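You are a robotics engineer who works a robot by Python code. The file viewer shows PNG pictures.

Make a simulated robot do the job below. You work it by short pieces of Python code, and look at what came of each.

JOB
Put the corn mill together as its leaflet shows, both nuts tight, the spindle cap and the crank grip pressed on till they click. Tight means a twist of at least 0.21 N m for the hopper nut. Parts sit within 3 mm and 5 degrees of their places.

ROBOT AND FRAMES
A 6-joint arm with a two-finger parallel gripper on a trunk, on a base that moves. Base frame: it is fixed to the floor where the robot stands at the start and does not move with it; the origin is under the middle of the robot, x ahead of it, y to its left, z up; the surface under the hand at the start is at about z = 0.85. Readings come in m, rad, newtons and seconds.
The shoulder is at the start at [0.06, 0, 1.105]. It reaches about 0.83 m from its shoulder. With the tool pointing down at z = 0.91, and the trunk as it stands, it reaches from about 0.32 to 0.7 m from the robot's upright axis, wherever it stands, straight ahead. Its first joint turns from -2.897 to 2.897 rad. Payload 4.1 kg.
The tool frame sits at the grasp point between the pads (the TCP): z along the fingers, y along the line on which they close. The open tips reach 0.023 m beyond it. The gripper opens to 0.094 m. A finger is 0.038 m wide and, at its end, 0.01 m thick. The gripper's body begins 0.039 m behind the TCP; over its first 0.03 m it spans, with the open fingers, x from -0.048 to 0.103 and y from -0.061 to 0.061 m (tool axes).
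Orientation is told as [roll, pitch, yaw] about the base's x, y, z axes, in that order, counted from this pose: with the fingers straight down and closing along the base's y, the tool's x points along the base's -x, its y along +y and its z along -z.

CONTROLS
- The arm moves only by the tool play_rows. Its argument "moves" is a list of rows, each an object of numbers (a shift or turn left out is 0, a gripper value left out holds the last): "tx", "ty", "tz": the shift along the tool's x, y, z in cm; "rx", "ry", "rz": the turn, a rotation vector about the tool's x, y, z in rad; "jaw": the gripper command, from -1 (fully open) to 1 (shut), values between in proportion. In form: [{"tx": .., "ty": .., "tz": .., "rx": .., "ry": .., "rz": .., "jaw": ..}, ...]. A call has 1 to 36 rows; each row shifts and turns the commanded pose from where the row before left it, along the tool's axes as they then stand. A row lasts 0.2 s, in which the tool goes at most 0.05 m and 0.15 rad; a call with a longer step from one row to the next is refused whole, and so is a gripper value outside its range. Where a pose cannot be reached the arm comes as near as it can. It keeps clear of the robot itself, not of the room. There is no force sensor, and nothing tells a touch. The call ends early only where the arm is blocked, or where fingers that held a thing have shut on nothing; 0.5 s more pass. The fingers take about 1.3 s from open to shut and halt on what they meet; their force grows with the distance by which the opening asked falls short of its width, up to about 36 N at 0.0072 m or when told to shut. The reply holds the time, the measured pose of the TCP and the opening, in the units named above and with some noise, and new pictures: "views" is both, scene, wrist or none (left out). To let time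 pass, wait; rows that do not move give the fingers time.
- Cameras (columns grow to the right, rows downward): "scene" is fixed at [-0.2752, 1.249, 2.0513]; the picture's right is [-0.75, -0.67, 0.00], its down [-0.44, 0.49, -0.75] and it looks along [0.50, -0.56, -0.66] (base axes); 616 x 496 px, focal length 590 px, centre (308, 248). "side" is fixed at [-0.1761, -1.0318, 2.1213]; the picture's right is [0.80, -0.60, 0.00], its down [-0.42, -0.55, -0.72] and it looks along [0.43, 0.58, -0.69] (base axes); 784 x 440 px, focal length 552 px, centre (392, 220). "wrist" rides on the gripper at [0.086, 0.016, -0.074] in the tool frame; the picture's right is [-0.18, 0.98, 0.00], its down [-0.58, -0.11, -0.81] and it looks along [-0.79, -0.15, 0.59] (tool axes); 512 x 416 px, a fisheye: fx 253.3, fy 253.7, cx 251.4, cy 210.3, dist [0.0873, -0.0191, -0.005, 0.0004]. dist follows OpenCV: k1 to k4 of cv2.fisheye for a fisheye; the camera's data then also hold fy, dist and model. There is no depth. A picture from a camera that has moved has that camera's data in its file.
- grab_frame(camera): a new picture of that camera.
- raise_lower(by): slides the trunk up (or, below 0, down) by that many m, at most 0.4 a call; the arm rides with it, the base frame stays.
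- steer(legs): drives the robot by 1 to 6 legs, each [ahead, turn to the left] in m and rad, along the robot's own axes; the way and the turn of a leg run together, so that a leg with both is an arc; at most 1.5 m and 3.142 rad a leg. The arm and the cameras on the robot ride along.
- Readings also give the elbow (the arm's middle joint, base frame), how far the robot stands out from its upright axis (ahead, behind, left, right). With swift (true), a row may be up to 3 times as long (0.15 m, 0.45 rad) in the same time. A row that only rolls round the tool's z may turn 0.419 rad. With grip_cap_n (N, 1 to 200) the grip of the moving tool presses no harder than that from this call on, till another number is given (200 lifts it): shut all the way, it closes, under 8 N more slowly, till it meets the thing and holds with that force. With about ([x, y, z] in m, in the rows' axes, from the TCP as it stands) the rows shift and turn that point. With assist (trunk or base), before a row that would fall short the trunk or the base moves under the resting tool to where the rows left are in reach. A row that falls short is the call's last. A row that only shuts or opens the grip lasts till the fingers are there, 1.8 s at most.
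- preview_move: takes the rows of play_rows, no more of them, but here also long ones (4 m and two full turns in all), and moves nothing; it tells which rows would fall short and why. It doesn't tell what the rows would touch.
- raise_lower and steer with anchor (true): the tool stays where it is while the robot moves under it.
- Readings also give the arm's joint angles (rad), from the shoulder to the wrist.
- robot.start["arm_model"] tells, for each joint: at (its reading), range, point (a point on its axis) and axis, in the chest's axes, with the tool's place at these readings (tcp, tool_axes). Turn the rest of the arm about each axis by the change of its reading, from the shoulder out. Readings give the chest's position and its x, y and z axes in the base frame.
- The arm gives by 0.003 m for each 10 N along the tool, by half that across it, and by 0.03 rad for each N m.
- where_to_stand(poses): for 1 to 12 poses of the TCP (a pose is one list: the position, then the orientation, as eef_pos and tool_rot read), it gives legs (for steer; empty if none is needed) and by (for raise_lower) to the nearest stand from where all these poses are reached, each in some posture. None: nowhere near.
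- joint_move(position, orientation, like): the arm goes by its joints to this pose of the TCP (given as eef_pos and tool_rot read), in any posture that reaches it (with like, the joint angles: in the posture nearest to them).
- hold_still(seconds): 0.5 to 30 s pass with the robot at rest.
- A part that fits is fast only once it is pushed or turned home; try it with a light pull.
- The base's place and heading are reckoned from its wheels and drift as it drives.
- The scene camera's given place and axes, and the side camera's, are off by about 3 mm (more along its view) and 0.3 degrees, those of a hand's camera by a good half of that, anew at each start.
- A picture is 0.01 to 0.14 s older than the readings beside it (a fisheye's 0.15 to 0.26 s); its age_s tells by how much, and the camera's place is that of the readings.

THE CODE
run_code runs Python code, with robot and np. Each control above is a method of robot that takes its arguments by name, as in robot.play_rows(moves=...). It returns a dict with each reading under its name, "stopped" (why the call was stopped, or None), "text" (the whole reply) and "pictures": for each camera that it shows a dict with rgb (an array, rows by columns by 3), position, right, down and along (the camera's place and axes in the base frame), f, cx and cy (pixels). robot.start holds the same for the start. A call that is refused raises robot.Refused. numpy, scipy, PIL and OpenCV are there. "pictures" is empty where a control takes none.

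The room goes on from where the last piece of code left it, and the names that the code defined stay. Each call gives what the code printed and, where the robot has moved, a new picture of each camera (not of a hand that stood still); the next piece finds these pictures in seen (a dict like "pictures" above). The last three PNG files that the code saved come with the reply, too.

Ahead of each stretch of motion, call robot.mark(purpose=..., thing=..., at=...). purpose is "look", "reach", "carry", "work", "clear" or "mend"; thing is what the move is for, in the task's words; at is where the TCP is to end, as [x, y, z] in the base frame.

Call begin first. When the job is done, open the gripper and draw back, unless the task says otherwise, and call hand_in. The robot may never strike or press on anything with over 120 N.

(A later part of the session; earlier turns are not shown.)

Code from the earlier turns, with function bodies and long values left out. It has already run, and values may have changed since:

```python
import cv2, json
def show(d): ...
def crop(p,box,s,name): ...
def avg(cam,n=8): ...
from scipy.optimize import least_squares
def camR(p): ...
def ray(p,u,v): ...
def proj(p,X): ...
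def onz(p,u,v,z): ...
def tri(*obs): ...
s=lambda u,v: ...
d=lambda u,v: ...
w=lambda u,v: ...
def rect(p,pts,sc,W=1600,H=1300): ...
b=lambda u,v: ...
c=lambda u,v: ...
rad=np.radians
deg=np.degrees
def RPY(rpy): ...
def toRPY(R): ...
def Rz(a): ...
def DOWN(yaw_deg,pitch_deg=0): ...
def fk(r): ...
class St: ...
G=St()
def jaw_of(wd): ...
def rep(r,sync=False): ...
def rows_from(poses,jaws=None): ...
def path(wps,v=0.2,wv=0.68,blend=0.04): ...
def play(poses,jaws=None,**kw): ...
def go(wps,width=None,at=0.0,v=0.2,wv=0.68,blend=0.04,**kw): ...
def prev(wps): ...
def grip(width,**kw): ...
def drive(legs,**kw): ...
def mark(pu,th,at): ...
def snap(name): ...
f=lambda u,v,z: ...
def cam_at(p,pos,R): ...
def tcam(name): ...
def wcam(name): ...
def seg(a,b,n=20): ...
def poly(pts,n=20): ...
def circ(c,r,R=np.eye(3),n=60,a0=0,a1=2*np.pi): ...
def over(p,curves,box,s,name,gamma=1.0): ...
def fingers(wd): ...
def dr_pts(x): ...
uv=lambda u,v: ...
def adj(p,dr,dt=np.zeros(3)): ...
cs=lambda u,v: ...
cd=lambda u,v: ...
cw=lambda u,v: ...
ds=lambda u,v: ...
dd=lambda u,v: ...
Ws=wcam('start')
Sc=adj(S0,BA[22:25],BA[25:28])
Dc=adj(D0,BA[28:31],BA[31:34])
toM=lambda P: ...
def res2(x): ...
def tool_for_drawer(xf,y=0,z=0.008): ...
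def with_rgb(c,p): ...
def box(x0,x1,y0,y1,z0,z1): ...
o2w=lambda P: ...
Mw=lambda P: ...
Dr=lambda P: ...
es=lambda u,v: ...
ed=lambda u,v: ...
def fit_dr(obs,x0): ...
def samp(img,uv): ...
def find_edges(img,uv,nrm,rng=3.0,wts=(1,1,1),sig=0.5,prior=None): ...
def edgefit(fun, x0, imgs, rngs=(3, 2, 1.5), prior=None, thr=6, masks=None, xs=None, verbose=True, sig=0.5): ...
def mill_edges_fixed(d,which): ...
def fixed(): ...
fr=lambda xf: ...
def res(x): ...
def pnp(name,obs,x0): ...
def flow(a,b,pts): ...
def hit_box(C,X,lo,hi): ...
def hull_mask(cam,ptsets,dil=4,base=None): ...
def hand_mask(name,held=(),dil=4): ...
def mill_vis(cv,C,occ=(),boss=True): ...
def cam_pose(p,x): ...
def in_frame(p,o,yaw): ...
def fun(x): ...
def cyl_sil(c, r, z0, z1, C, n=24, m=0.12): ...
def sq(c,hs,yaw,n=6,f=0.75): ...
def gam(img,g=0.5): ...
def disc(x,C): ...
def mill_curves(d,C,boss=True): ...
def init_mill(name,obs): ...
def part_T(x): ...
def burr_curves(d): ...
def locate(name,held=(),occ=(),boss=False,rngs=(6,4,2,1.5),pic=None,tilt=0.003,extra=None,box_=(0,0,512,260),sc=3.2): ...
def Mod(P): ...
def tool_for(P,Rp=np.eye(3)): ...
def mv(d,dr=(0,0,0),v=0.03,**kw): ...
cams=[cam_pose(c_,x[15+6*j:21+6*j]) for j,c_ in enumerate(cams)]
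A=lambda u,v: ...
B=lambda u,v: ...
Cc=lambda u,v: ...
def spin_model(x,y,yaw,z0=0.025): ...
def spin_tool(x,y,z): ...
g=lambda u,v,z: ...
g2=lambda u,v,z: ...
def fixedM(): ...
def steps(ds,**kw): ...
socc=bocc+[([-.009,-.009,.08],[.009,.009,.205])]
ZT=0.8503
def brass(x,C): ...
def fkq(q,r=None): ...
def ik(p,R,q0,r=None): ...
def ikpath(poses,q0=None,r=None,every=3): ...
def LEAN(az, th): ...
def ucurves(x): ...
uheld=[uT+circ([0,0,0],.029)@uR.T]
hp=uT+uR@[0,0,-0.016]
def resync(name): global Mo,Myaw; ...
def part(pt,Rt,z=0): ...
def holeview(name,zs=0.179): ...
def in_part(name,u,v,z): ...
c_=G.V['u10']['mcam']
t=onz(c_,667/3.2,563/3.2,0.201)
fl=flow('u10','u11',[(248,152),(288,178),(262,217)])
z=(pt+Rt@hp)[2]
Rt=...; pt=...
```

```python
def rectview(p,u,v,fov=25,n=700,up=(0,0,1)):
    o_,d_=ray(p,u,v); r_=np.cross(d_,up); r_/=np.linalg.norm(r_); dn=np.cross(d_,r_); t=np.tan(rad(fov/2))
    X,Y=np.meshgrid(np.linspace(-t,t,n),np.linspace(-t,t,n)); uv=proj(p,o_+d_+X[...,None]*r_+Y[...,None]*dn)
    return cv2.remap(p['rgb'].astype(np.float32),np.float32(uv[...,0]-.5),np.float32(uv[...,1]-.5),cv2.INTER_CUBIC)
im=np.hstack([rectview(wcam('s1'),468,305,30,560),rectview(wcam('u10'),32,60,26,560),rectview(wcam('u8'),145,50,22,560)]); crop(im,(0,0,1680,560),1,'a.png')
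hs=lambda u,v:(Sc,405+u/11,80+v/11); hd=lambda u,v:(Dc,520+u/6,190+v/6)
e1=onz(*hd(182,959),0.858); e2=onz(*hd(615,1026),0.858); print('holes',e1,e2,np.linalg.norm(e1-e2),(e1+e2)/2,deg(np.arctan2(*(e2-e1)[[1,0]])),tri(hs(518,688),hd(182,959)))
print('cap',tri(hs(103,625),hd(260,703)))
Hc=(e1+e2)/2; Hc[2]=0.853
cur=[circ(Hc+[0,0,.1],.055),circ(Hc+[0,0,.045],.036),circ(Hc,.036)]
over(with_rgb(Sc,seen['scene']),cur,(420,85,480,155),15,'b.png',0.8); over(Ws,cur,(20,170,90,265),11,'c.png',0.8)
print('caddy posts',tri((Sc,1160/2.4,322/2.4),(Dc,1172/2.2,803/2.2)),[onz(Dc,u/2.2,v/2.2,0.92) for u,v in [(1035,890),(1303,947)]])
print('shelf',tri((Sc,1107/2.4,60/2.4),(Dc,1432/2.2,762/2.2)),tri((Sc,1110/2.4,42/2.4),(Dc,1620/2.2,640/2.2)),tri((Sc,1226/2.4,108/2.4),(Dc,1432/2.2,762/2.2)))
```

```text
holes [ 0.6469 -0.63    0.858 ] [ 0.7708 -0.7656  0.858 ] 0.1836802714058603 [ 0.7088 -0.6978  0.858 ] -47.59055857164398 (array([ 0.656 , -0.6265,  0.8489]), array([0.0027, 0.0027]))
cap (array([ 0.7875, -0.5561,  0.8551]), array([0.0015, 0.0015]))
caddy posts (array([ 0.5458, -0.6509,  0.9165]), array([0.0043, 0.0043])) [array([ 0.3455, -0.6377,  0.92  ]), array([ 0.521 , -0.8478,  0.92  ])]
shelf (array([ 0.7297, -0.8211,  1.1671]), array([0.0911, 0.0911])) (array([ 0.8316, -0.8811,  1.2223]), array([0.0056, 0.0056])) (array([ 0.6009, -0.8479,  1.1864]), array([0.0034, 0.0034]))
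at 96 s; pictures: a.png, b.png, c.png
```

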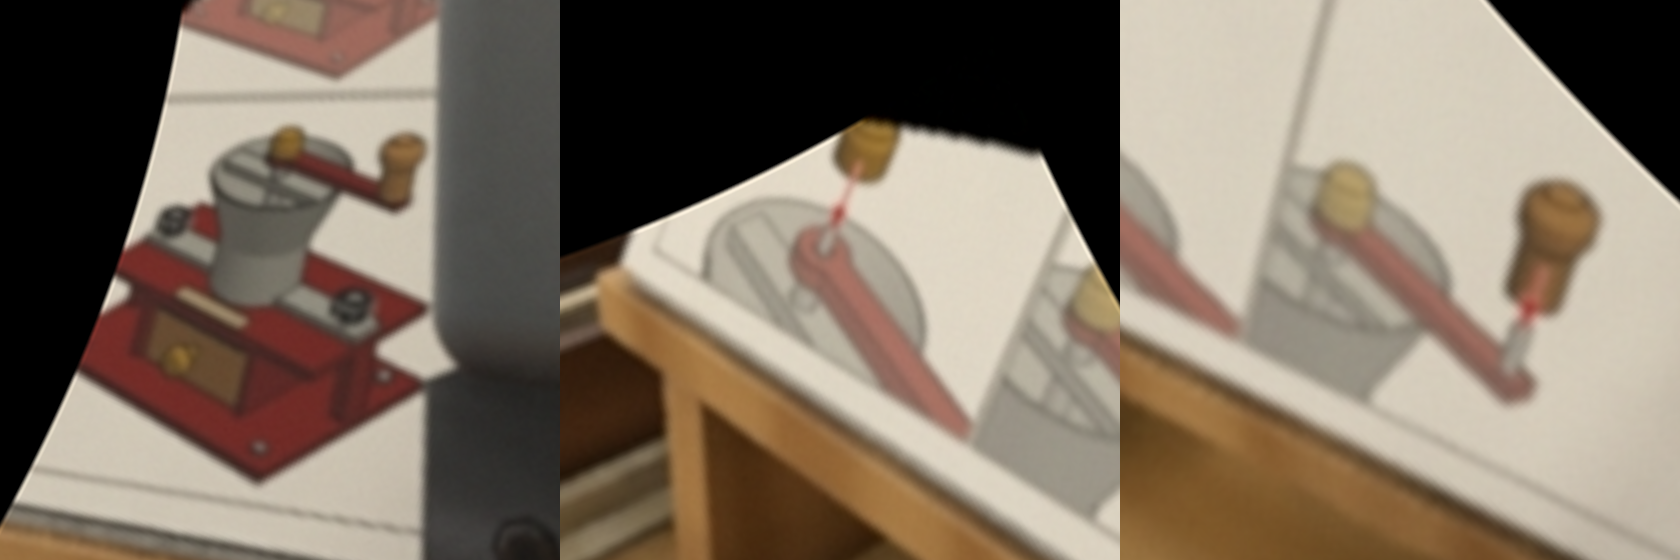

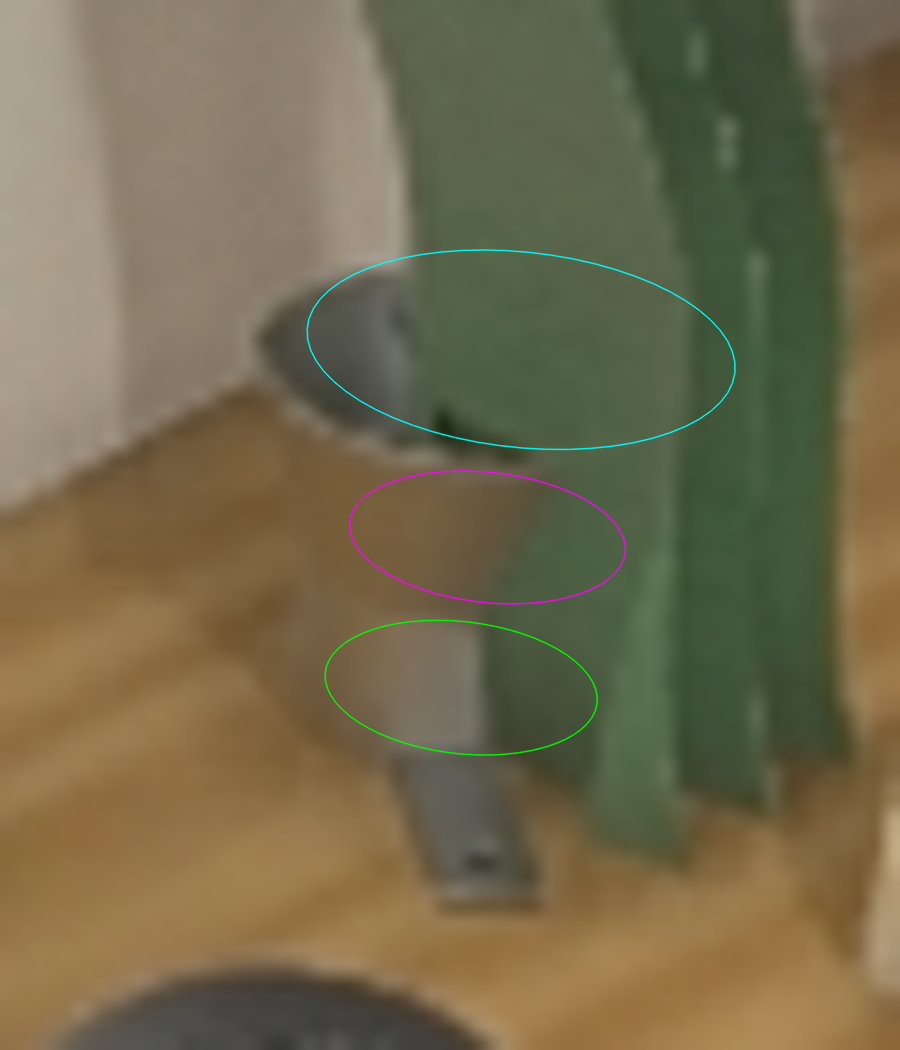

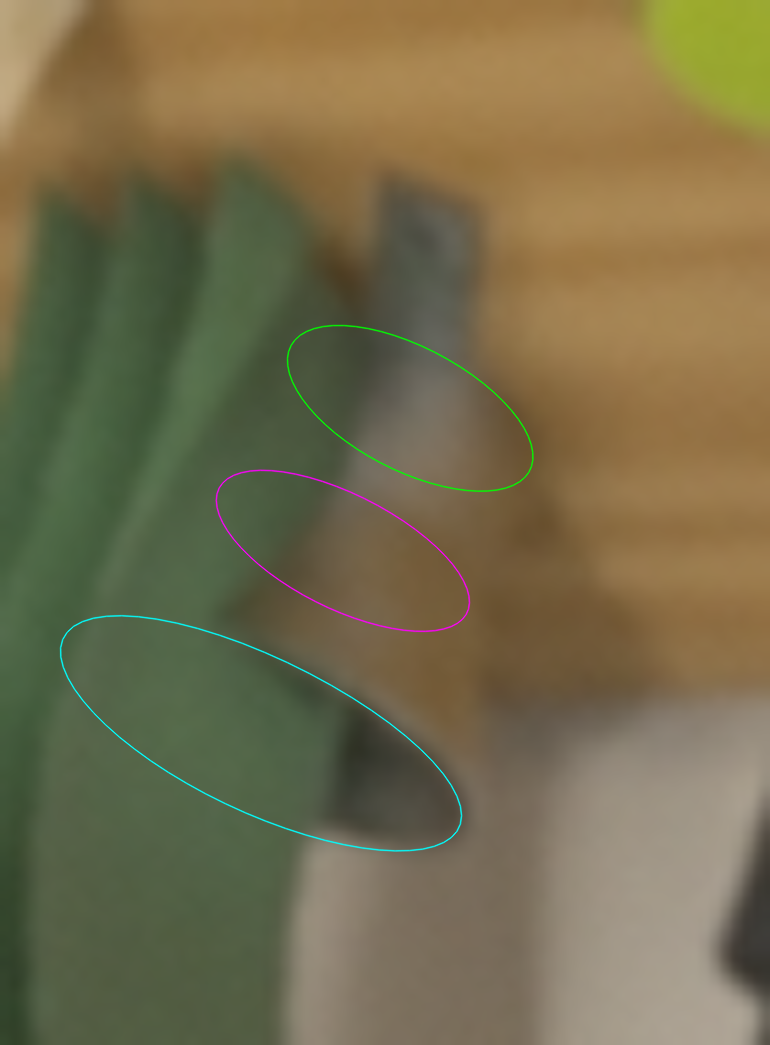

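```python
def robot_pt(a,l,z):
    c=np.array(G.r['chest position']); A_=np.array(G.r['chest axes']); q=c+a*A_[0]+l*A_[1]; q[2]=z; return q
def heading(): A_=G.r['chest axes'][0]; return deg(np.arctan2(A_[1],A_[0]))
pe=robot_pt(0.45,0.08,1.08)
mark('clear','upper burr',pe)
play([(G.p+[0,0,0.003],G.R)],[jaw_of(0.08)])
snap('u13')
b_=-G.R[:,2]
go([(G.p+b_*0.04,None,0.08),(G.p+b_*0.13+[0,0,0.02],None)],v=0.18)
snap('u14'); socc2=[([-.032,-.032,.066],[.032,.032,.105]),socc[1]]
pt,Rt=locate('u14',occ=socc2); c_=G.V['u14']['mcam']
over(c_,[circ([0,0,.1015],.028),circ([0,0,.0675],.028),circ([0,0,.201],.003)],(150,0,380,200),6,'a.png')
S_,D_=fixedM(); over(S_,[circ([0,0,.1015],.028)],(270,205,325,270),14,'b.png')
```

```text
t 96.8 pos [0.6234 0.3045 0.9649] rpy [ -0.29  50.13 169.08] w 0.08 | err mm [ 1.8  1.6 -1.4] deg [-0.03 -0.17 -0.03] | fk-meas [-0.3  0.3  0.3]
   q [ 54.6  43.    0.   96.  -98.5  25.1 -57.6] base [0.0278, 0.0821, 1.352] trunk [-0.535, 0.055]  
u13 cam in tool [ 0.0849  0.0144 -0.0761] [-38.84 -46.82  92.31]
t 98.8 pos [0.5245 0.3219 1.0694] rpy [ -0.29  50.13 169.08] w 0.08 | err mm [ 0.8  0.8 -0.5] deg [-0.03 -0.17 -0.03] | fk-meas [ 0.2 -0.   0.5]
   q [ 47.   19.3   0.  114.1 -82.4  30.4 -69.6] base [0.0278, 0.0821, 1.352] trunk [-0.535, 0.055]  
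u14 cam in tool [ 0.0843  0.0158 -0.0757] [-38.83 -46.79  92.34]
n [231] rms 0.26
u14 tool in mill [-104.18    8.45  219.48] [ -0.19  50.42 174.86] | seen-cmd [-1.68 -2.63 -0.76] [-0.1  -0.45 -0.03] | seen-read [-2.36 -3.51 -0.22] [-0.09 -0.28 -0.  ]
at 99 s; pictures: scene, wrist, side, a.png, b.png
```

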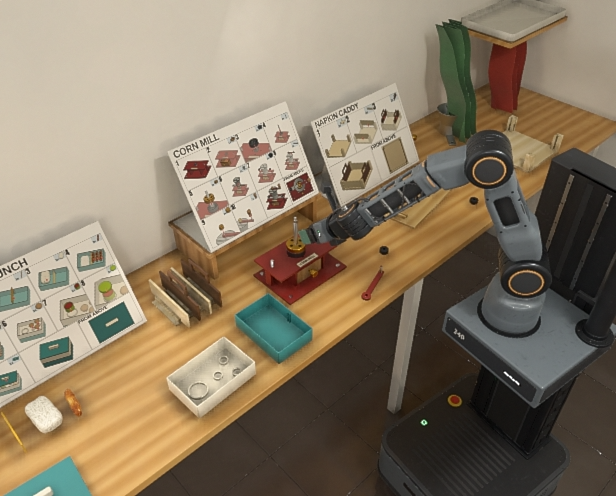

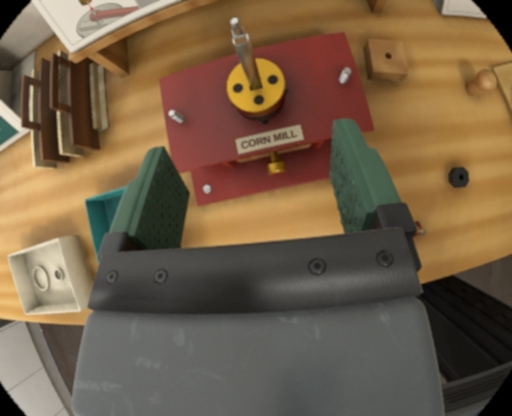

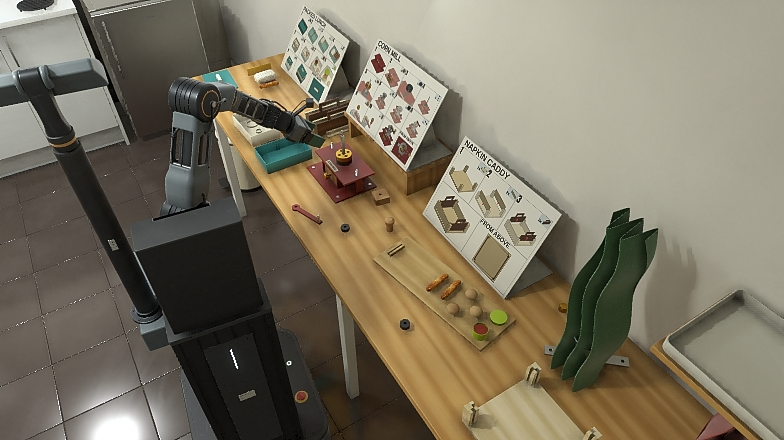

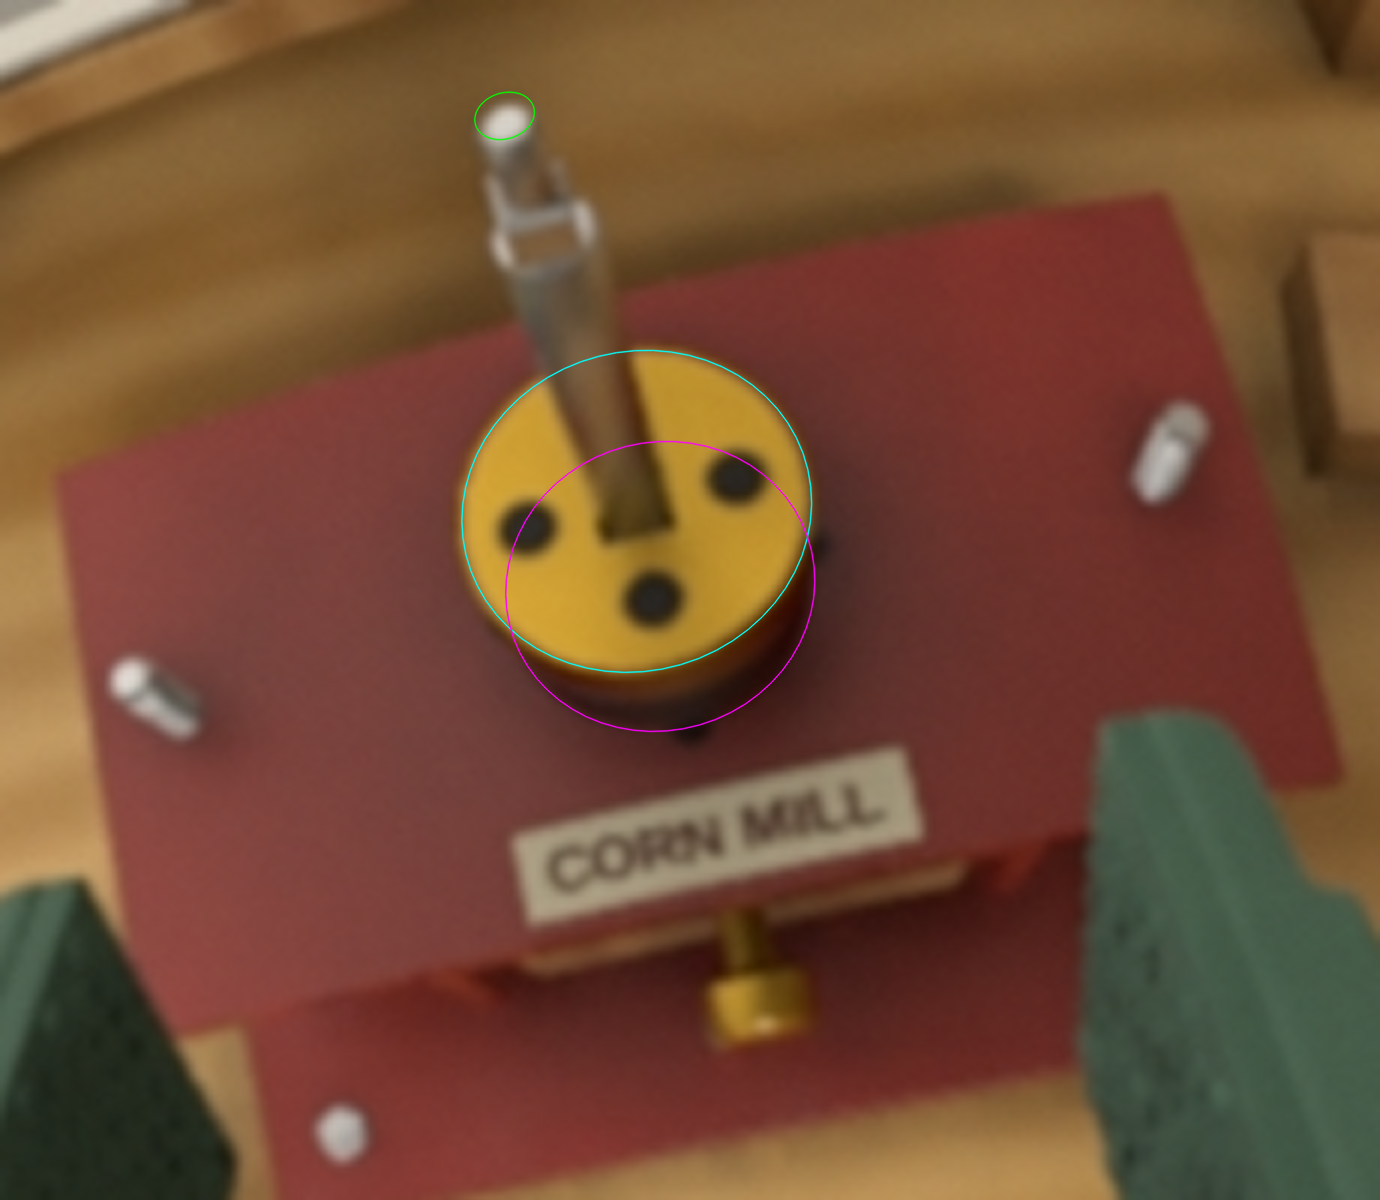

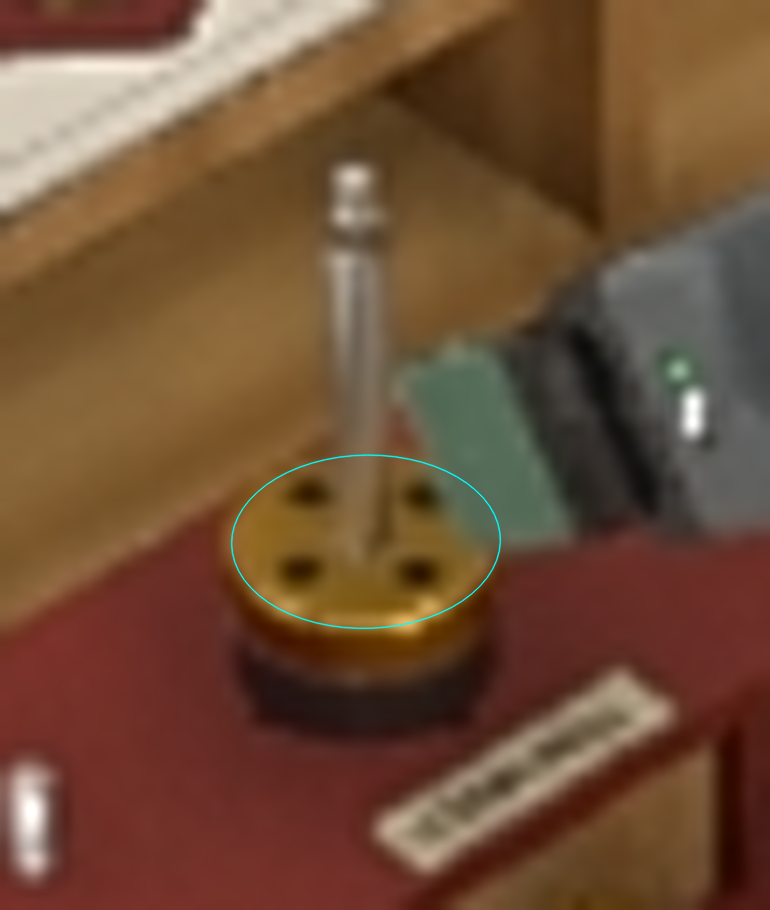

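```python
c14=G.V['u14']['mcam']; U=lambda u,v:(c14,150+u/6,v/6); c3=G.V['s3']['mcam']
SL=tri(U(128,680),(cams[3],1353/3.2,448/3.2),(c3,1187/3.2,222/3.2)); SR=tri(U(1186,421),(cams[3],334/3.2,575/3.2),(c3,464/3.2,339/3.2)); print(SL,SR)
print('spindle top',tri(U(506,122),(G.V['u12']['mcam'],165.3,166.2)))
pe=robot_pt(0.45,0.10,1.04)
mark('reach','hopper',[0.718,-0.695,0.955])
wps=[(robot_pt(0.47,-0.14,1.06),DOWN(105)),(pe,DOWN(heading()-35))]
go(wps,width=0.042,v=0.25)
r=robot.raise_lower(by=0.05); rep(r,True)
drive([[-0.10,0.21],[-0.72,0]])
p=snap('h0')
```

```text
(array([-0.0004,  0.0924,  0.0915]), array([0.0003, 0.    , 0.0003])) (array([ 0.0004, -0.0931,  0.0901]), array([0.0002, 0.0002, 0.    ]))
spindle top (array([0.0005, 0.0001, 0.1993]), array([0., 0.]))
t 103.5 pos [0.028  0.5436 1.0377] rpy [-0.23 -0.17 42.4 ] w 0.0421 | err mm [ 0.2  0.1 -2.3] deg [-0.05 -0.28  0.07] | fk-meas [ 0.5 -0.2  1.6]
   q [-14.4  15.1   0.  113.4  -0.3  51.5  49.5] base [0.0278, 0.0821, 1.352] trunk [-0.535, 0.055]  
t 104.7 pos [0.0274 0.5447 1.0878] rpy [ 0.   -0.17 42.57] w 0.0421 | err mm [0. 0. 0.] deg [0. 0. 0.] | fk-meas [-0.4 -0.3  0.2]
   q [-14.5  15.2   0.  113.4  -0.2  51.4  49.4] base [0.0278, 0.0821, 1.352] trunk [-0.585, 0.005]  
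t 109.3 pos [-0.0877 -0.2787  1.088 ] rpy [-0.06 -0.29 54.66] w 0.0421 | err mm [0. 0. 0.] deg [0. 0. 0.] | fk-meas [ 1.2 -2.1 -0.3]
   q [-14.4  15.2   0.  113.4  -0.3  51.4  49.3] base [0.0052, -0.7303, 1.559] trunk [-0.585, 0.005]  
h0 cam in tool [ 0.0881  0.0161 -0.0748] [-38.8  -46.76  92.33]
at 109 s; pictures: scene, wrist, side
```

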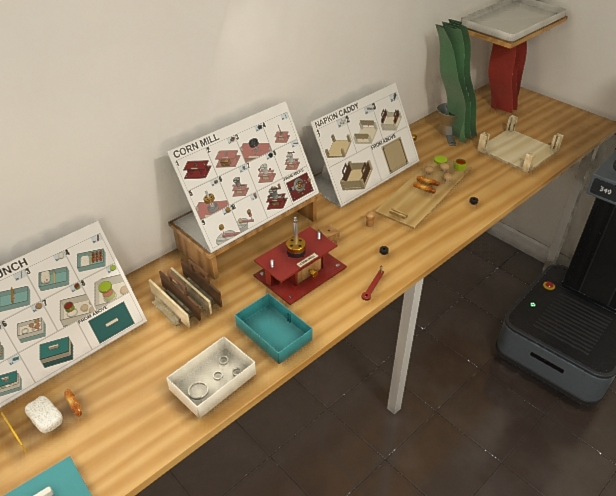

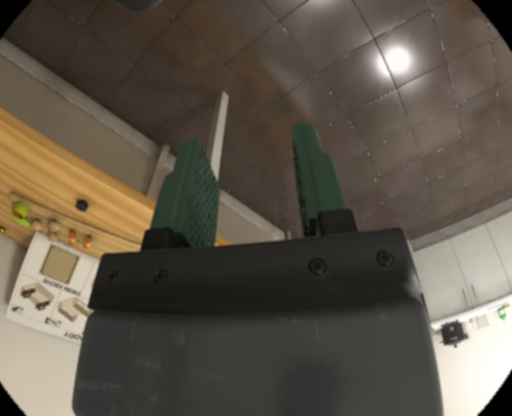

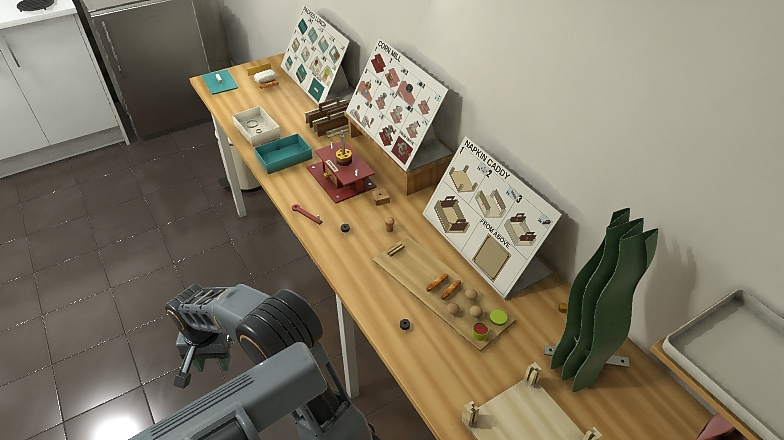

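```python
Sfree=seen['scene']; Dfree=seen['side']
drive([[0.11,-1.56]])
p=snap('h1'); crop(p,(0,0,512,416),3,'a.png')
```

```text
t 113.6 pos [ 0.5296 -0.5685  1.0887] rpy [ -0.11  -0.23 -35.58] w 0.0421 | err mm [0. 0. 0.] deg [0. 0. 0.] | fk-meas [ 0.1 -0.1  0.2]
   q [-14.4  15.2   0.  113.3  -0.2  51.4  49.3] base [0.0753, -0.6602, -0.014] trunk [-0.585, 0.005]  
h1 cam in tool [ 0.0866  0.0165 -0.0749] [-38.85 -46.65  92.18]
at 114 s; pictures: scene, wrist, side, a.png
```

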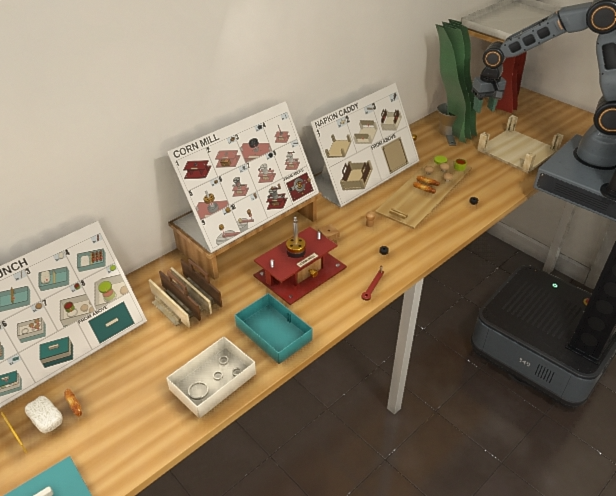

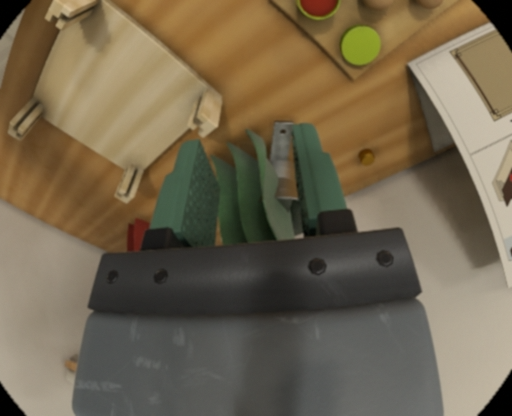

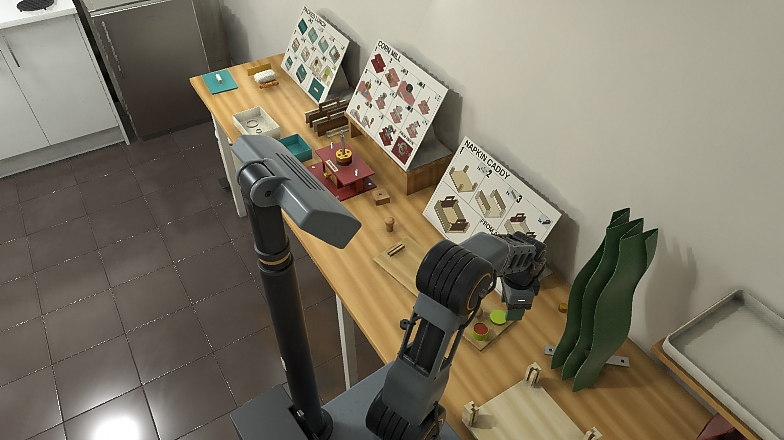

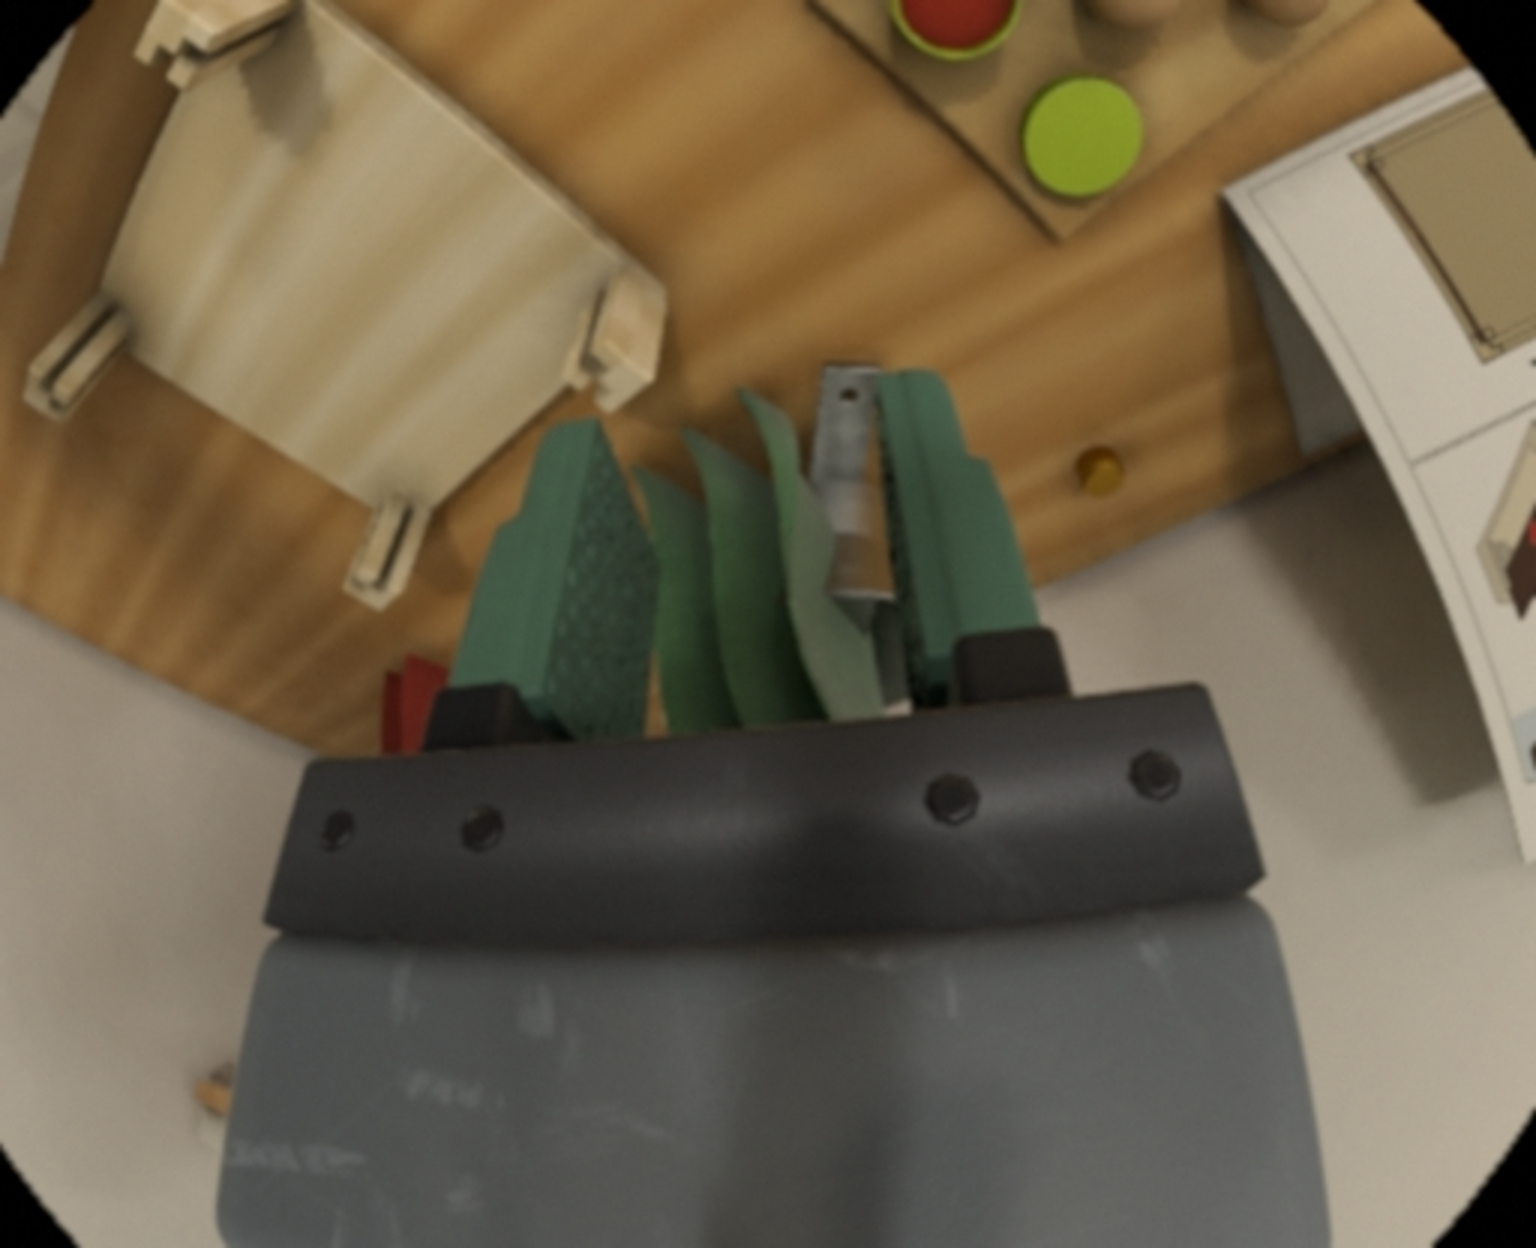

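```python
p=wcam('h1'); f=lambda u,v,z:onz(p,u/3,v/3,z)
Ao=np.array([f(849,394,.855),f(1062,240,.856),f(1222,191,.852),f(1100,470,.858)])
Bw=np.array([onz(*hd(182,959),0.855),onz(Dc,1058/2.2,770/2.2,.856),onz(Dc,1110/2.2,657/2.2,.852),onz(*hd(262,708),.858)])
print(Ao,Bw)
o=least_squares(lambda x:((Bw-Bw[0])@Rz(x[2]).T+[x[0],x[1],0]-Ao)[:,:2].ravel(),[.65,-.63,0]); print(o.x,deg(o.x[2]),o.fun)
hy=-47.6+deg(o.x[2]); u_=Rz(rad(hy))[:,0]; Hc=Ao[0]+u_*0.0925; Hc[2]=ZT; print(Hc,hy)
go([(Hc-u_*0.085+[0,0,0.16],DOWN(hy))],v=0.12)
p=snap('h2'); crop(p,(100,0,420,260),4.5,'a.png')
```

```text
[[ 0.6584 -0.6359  0.855 ]
 [ 0.6587 -0.5124  0.856 ]
 [ 0.6868 -0.4403  0.852 ]
 [ 0.7924 -0.5656  0.858 ]] [[ 0.6489 -0.629   0.855 ]
 [ 0.5011 -0.519   0.856 ]
 [ 0.6766 -0.4332  0.852 ]
 [ 0.7818 -0.5602  0.858 ]]
[ 0.6854 -0.6313 -0.1122] -6.427026914529324 [ 0.027   0.0046 -0.1079  0.007   0.048   0.0006  0.0328 -0.0122]
[ 0.7127 -0.7108  0.8503] -54.02702691452932
t 116.0 pos [ 0.6638 -0.6418  1.0103] rpy [  0.    -0.17 -53.8 ] w 0.0421 | err mm [ 1.   0.2 -0. ] deg [-0.14 -0.1   0.23] | fk-meas [-0.7 -1.3  0.3]
   q [-3.  42.   0.  85.3 -0.2 52.6 56.2] base [0.0753, -0.6602, -0.014] trunk [-0.585, 0.005]  
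h2 cam in tool [ 0.087   0.0156 -0.0744] [-38.79 -46.72  92.33]
at 116 s; pictures: scene, wrist, side, a.png
```

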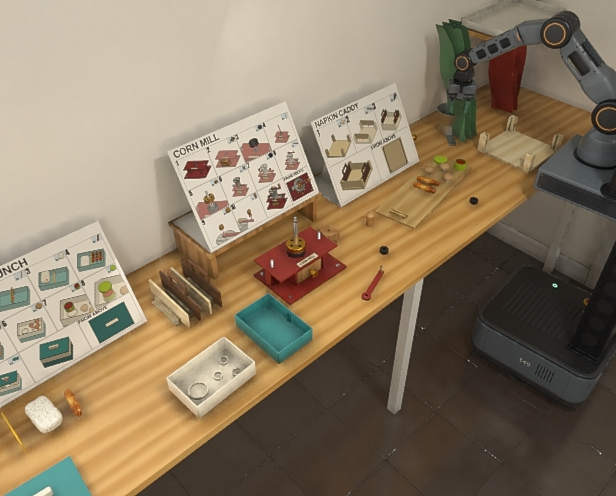

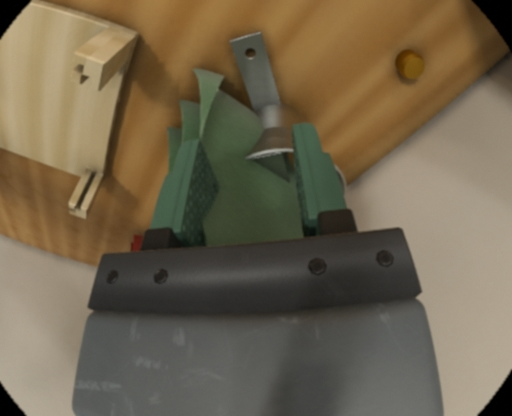

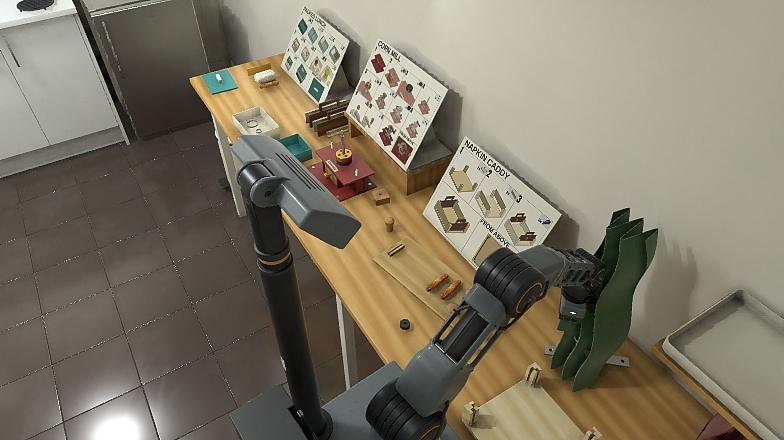

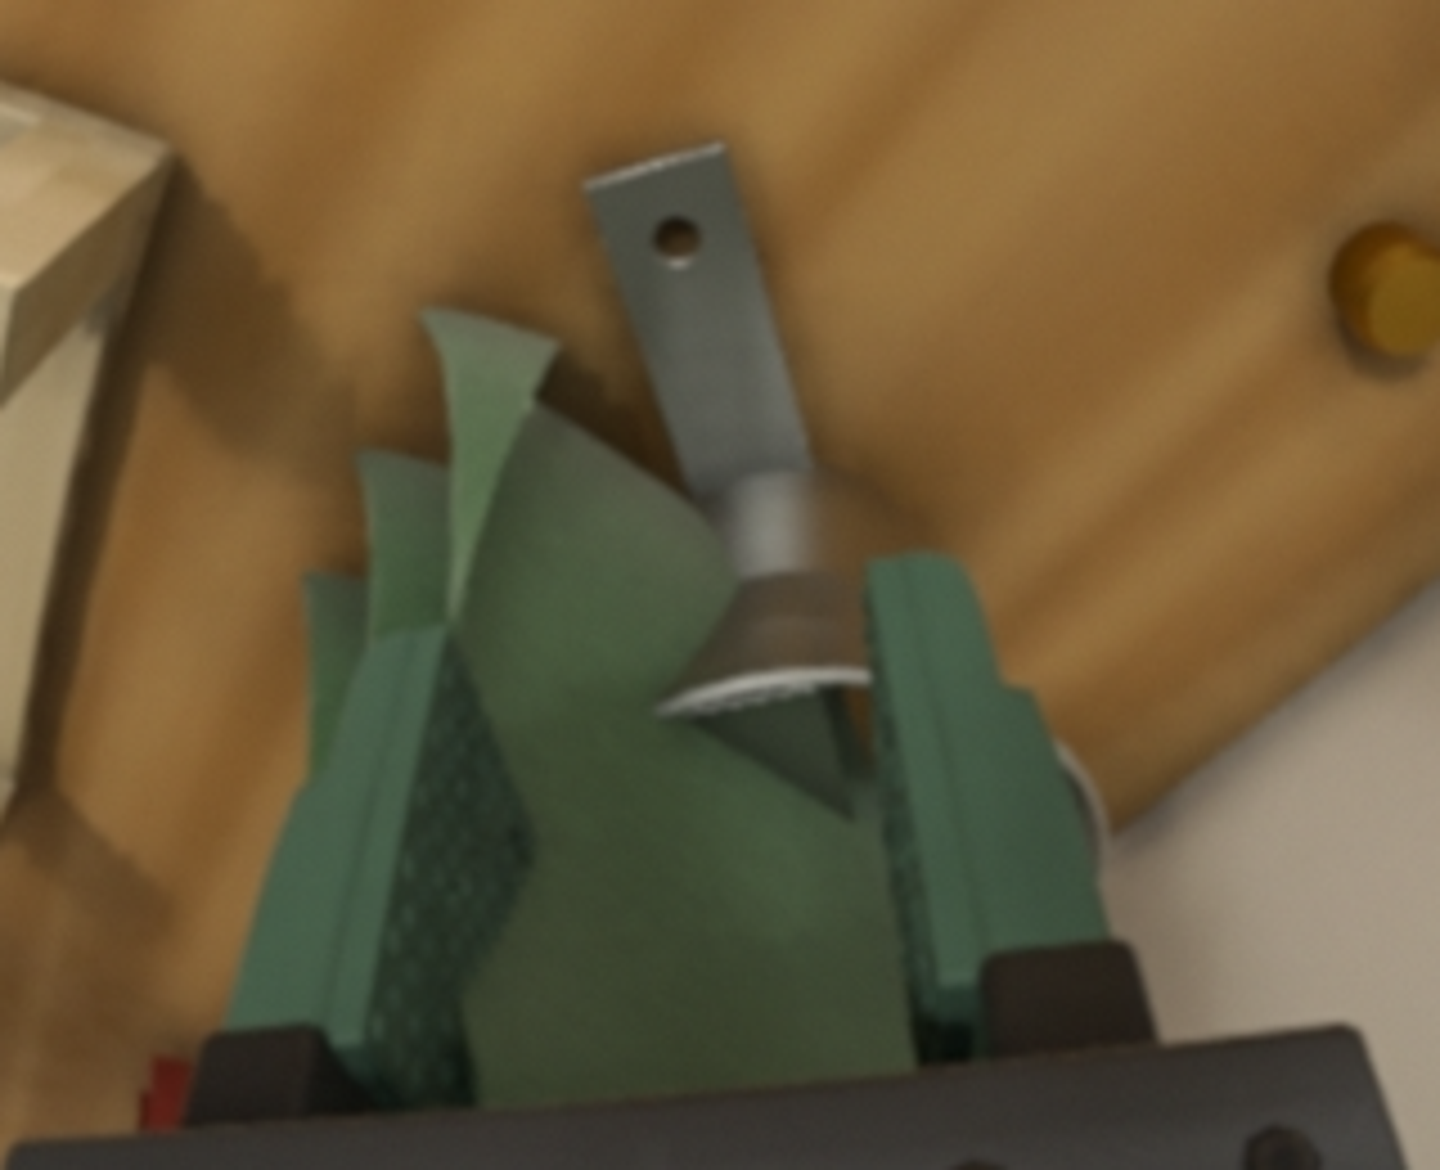

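```python
p2=wcam('h2'); p1_=wcam('h1'); h2=lambda u,v:np.array([100+u/4.5,v/4.5])
def dist(cam,curve,m):
    L_=proj(cam,curve); i=np.argmin(np.linalg.norm(L_-m,axis=1)); i=min(max(i,1),len(L_)-2); t=L_[i+1]-L_[i-1]; t/=np.linalg.norm(t); e=m-L_[i]; return e[0]*t[1]-e[1]*t[0]
def res(x):
    cx,cy,yw,ew,el,Rr,Hh,et=x; T=lambda P:np.array([cx,cy,ZT])+np.array(P)@Rz(yw).T; E=[]
    E+=list(proj(p2,T([-.0925,0,et]))-h2(677,241)); E+=list(proj(p2,T([-el,-ew,et]))-h2(584,190)); E+=list(proj(p2,T([-el,ew,et]))-h2(724,147))
    E.append(dist(p2,T(seg([-el,-ew,et],[0,-ew,et],200)),h2(683,470))); E.append(dist(p2,T(seg([-el,ew,et],[0,ew,et],200)),h2(810,455)))
    for m in [(668,708),(730,683),(800,673),(860,676),(1075,765),(1098,810),(1106,850)]: E.append(dist(p2,T(circ([0,0,Hh],Rr,n=400)),h2(*m)))
    for m in [(840,595),(885,598)]: E.append(dist(p1_,T(circ([0,0,Hh],Rr,n=400)),np.array(m)/3))
    E+=list((proj(p1_,T([-.0925,0,et]))-np.array([849,394])/3)*0.5); E.append((et-.005)/.002)
    return E
o=least_squares(res,[0.72,-0.70,rad(-47),.014,.11,.052,.095,.005],x_scale=0.01); print(o.x,deg(o.x[2]),np.round(o.fun,1)); HP=o.x.copy()
TH=lambda P:np.array([HP[0],HP[1],ZT])+np.array(P)@Rz(HP[2]).T; iTH=lambda P:(P-[HP[0],HP[1],ZT])@Rz(HP[2])
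for z in (HP[6],HP[6]-.003,HP[6]-.006): print(iTH(onz(p2,*h2(822,692),ZT+z))*1e3,iTH(onz(p2,*h2(852,815),ZT+z))*1e3)
for z in (HP[6]-.008,HP[6]-.012): print('bar lower edge',iTH(onz(p2,*h2(838,690),ZT+z))*1e3,iTH(onz(p2,*h2(858,765),ZT+z))*1e3)
over(p2,[],(235,135,305,195),18,'a.png',0.6)
print('cap',tri((p2,411.5,67),(p1_,1102/3,476/3)))
```

```text
[ 0.7209 -0.705  -0.8396  0.0139  0.1077  0.0557  0.0995  0.0051] -48.10559554095121 [-0.1 -0.4 -0.1 -0.3  0.3  0.2  0.2  0.5 -0.  -1.  -0.7  0.3  0.   0.4 -0.1  1.1  1.1  0.1  0.3  0.1]
[-50.8626  11.3898  99.4759] [-21.6042  11.0425  99.4759]
[-48.2033  11.1225  96.4759] [-18.2911  10.7674  96.4759]
[-45.544   10.8551  93.4759] [-14.9781  10.4923  93.4759]
bar lower edge [-43.5007  13.3137  91.4759] [-25.3546  13.5548  91.4759]
bar lower edge [-39.9474  13.0314  87.4759] [-21.2911  13.2793  87.4759]
cap (array([ 0.7972, -0.5669,  0.8581]), array([0.0002, 0.0002]))
at 116 s; pictures: a.png
```

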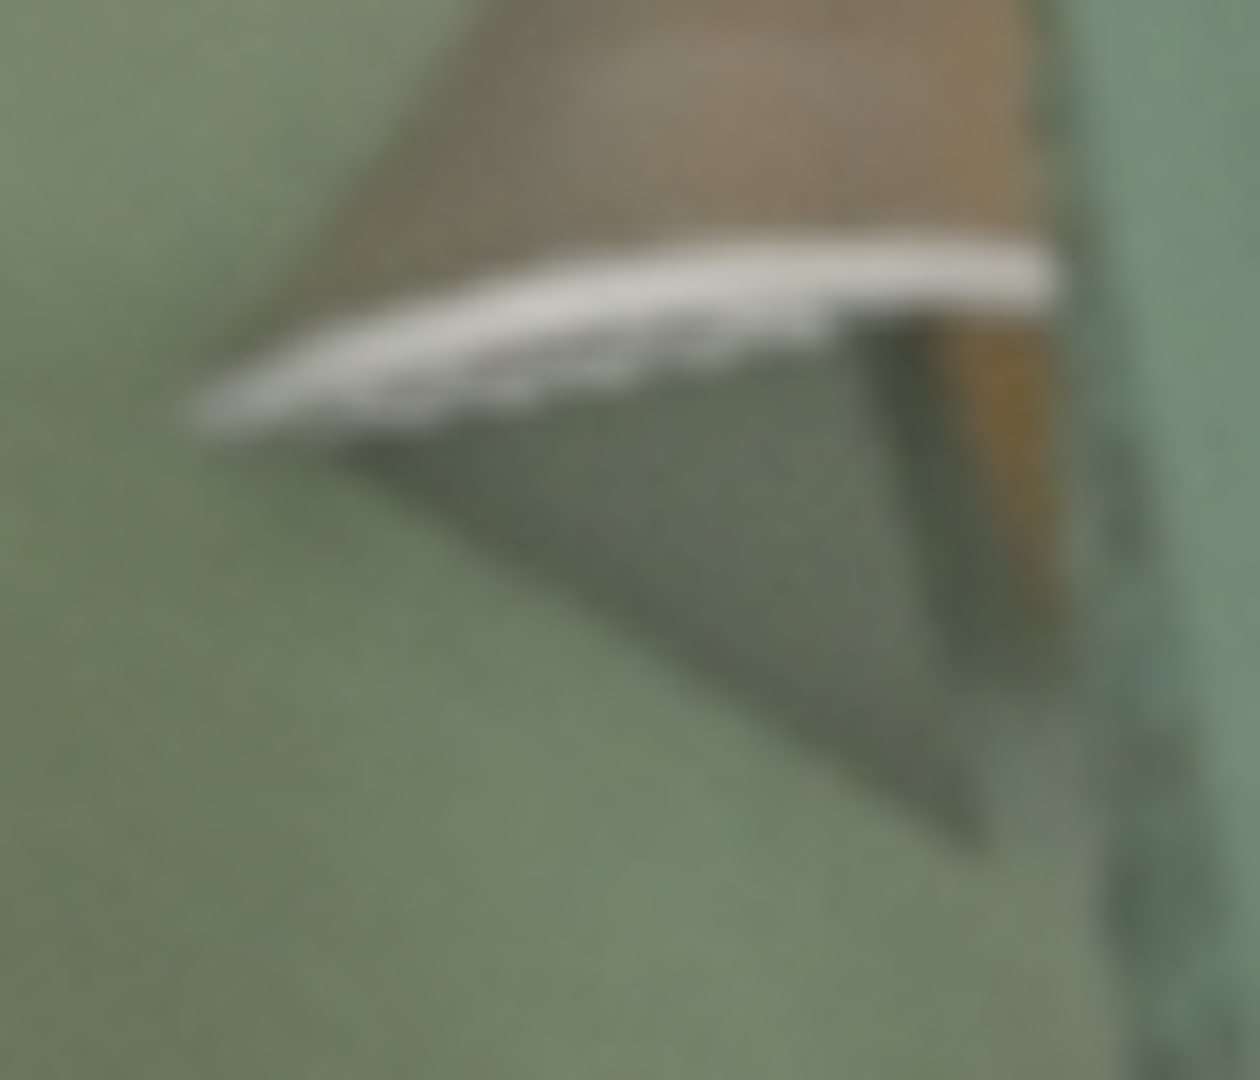

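```python
hy=deg(HP[2])
mark('reach','hopper',TH([0,0,0.106]))
go([(TH([0,0,0.145]),DOWN(hy)),(TH([0,0,0.106]),None,0.05)],v=0.1,blend=0.03)
snap('h3'); p=wcam('h3')
def hop_model(T,H=HP[6],R=HP[5]): return [T(circ([0,0,H],R,n=120)),T(poly([[-.052,-.011,H],[.052,-.011,H],[.052,.011,H],[-.052,.011,H]])),T(circ([0,0,H],.0065)),T(poly([[-.1077,-.014,.005],[-.035,-.014,.005],[-.035,.014,.005],[-.1077,.014,.005]]))]
over(p,hop_model(TH),(100,0,420,260),4.5,'a.png')
```

```text
t 118.4 pos [ 0.7214 -0.7038  0.9572] rpy [ -0.23   0.17 -48.01] w 0.0421 | err mm [0.5 1.2 0.9] deg [-0.03  0.29  0.09] | fk-meas [-0.2 -1.2 -1.2]
   q [ 3.3 58.3  0.  65.1 -0.1 56.8 44. ] base [0.0753, -0.6602, -0.014] trunk [-0.585, 0.005]  
h3 cam in tool [ 0.0867  0.0171 -0.0737] [-38.91 -46.78  92.36]
at 118 s; pictures: scene, wrist, side, a.png
```

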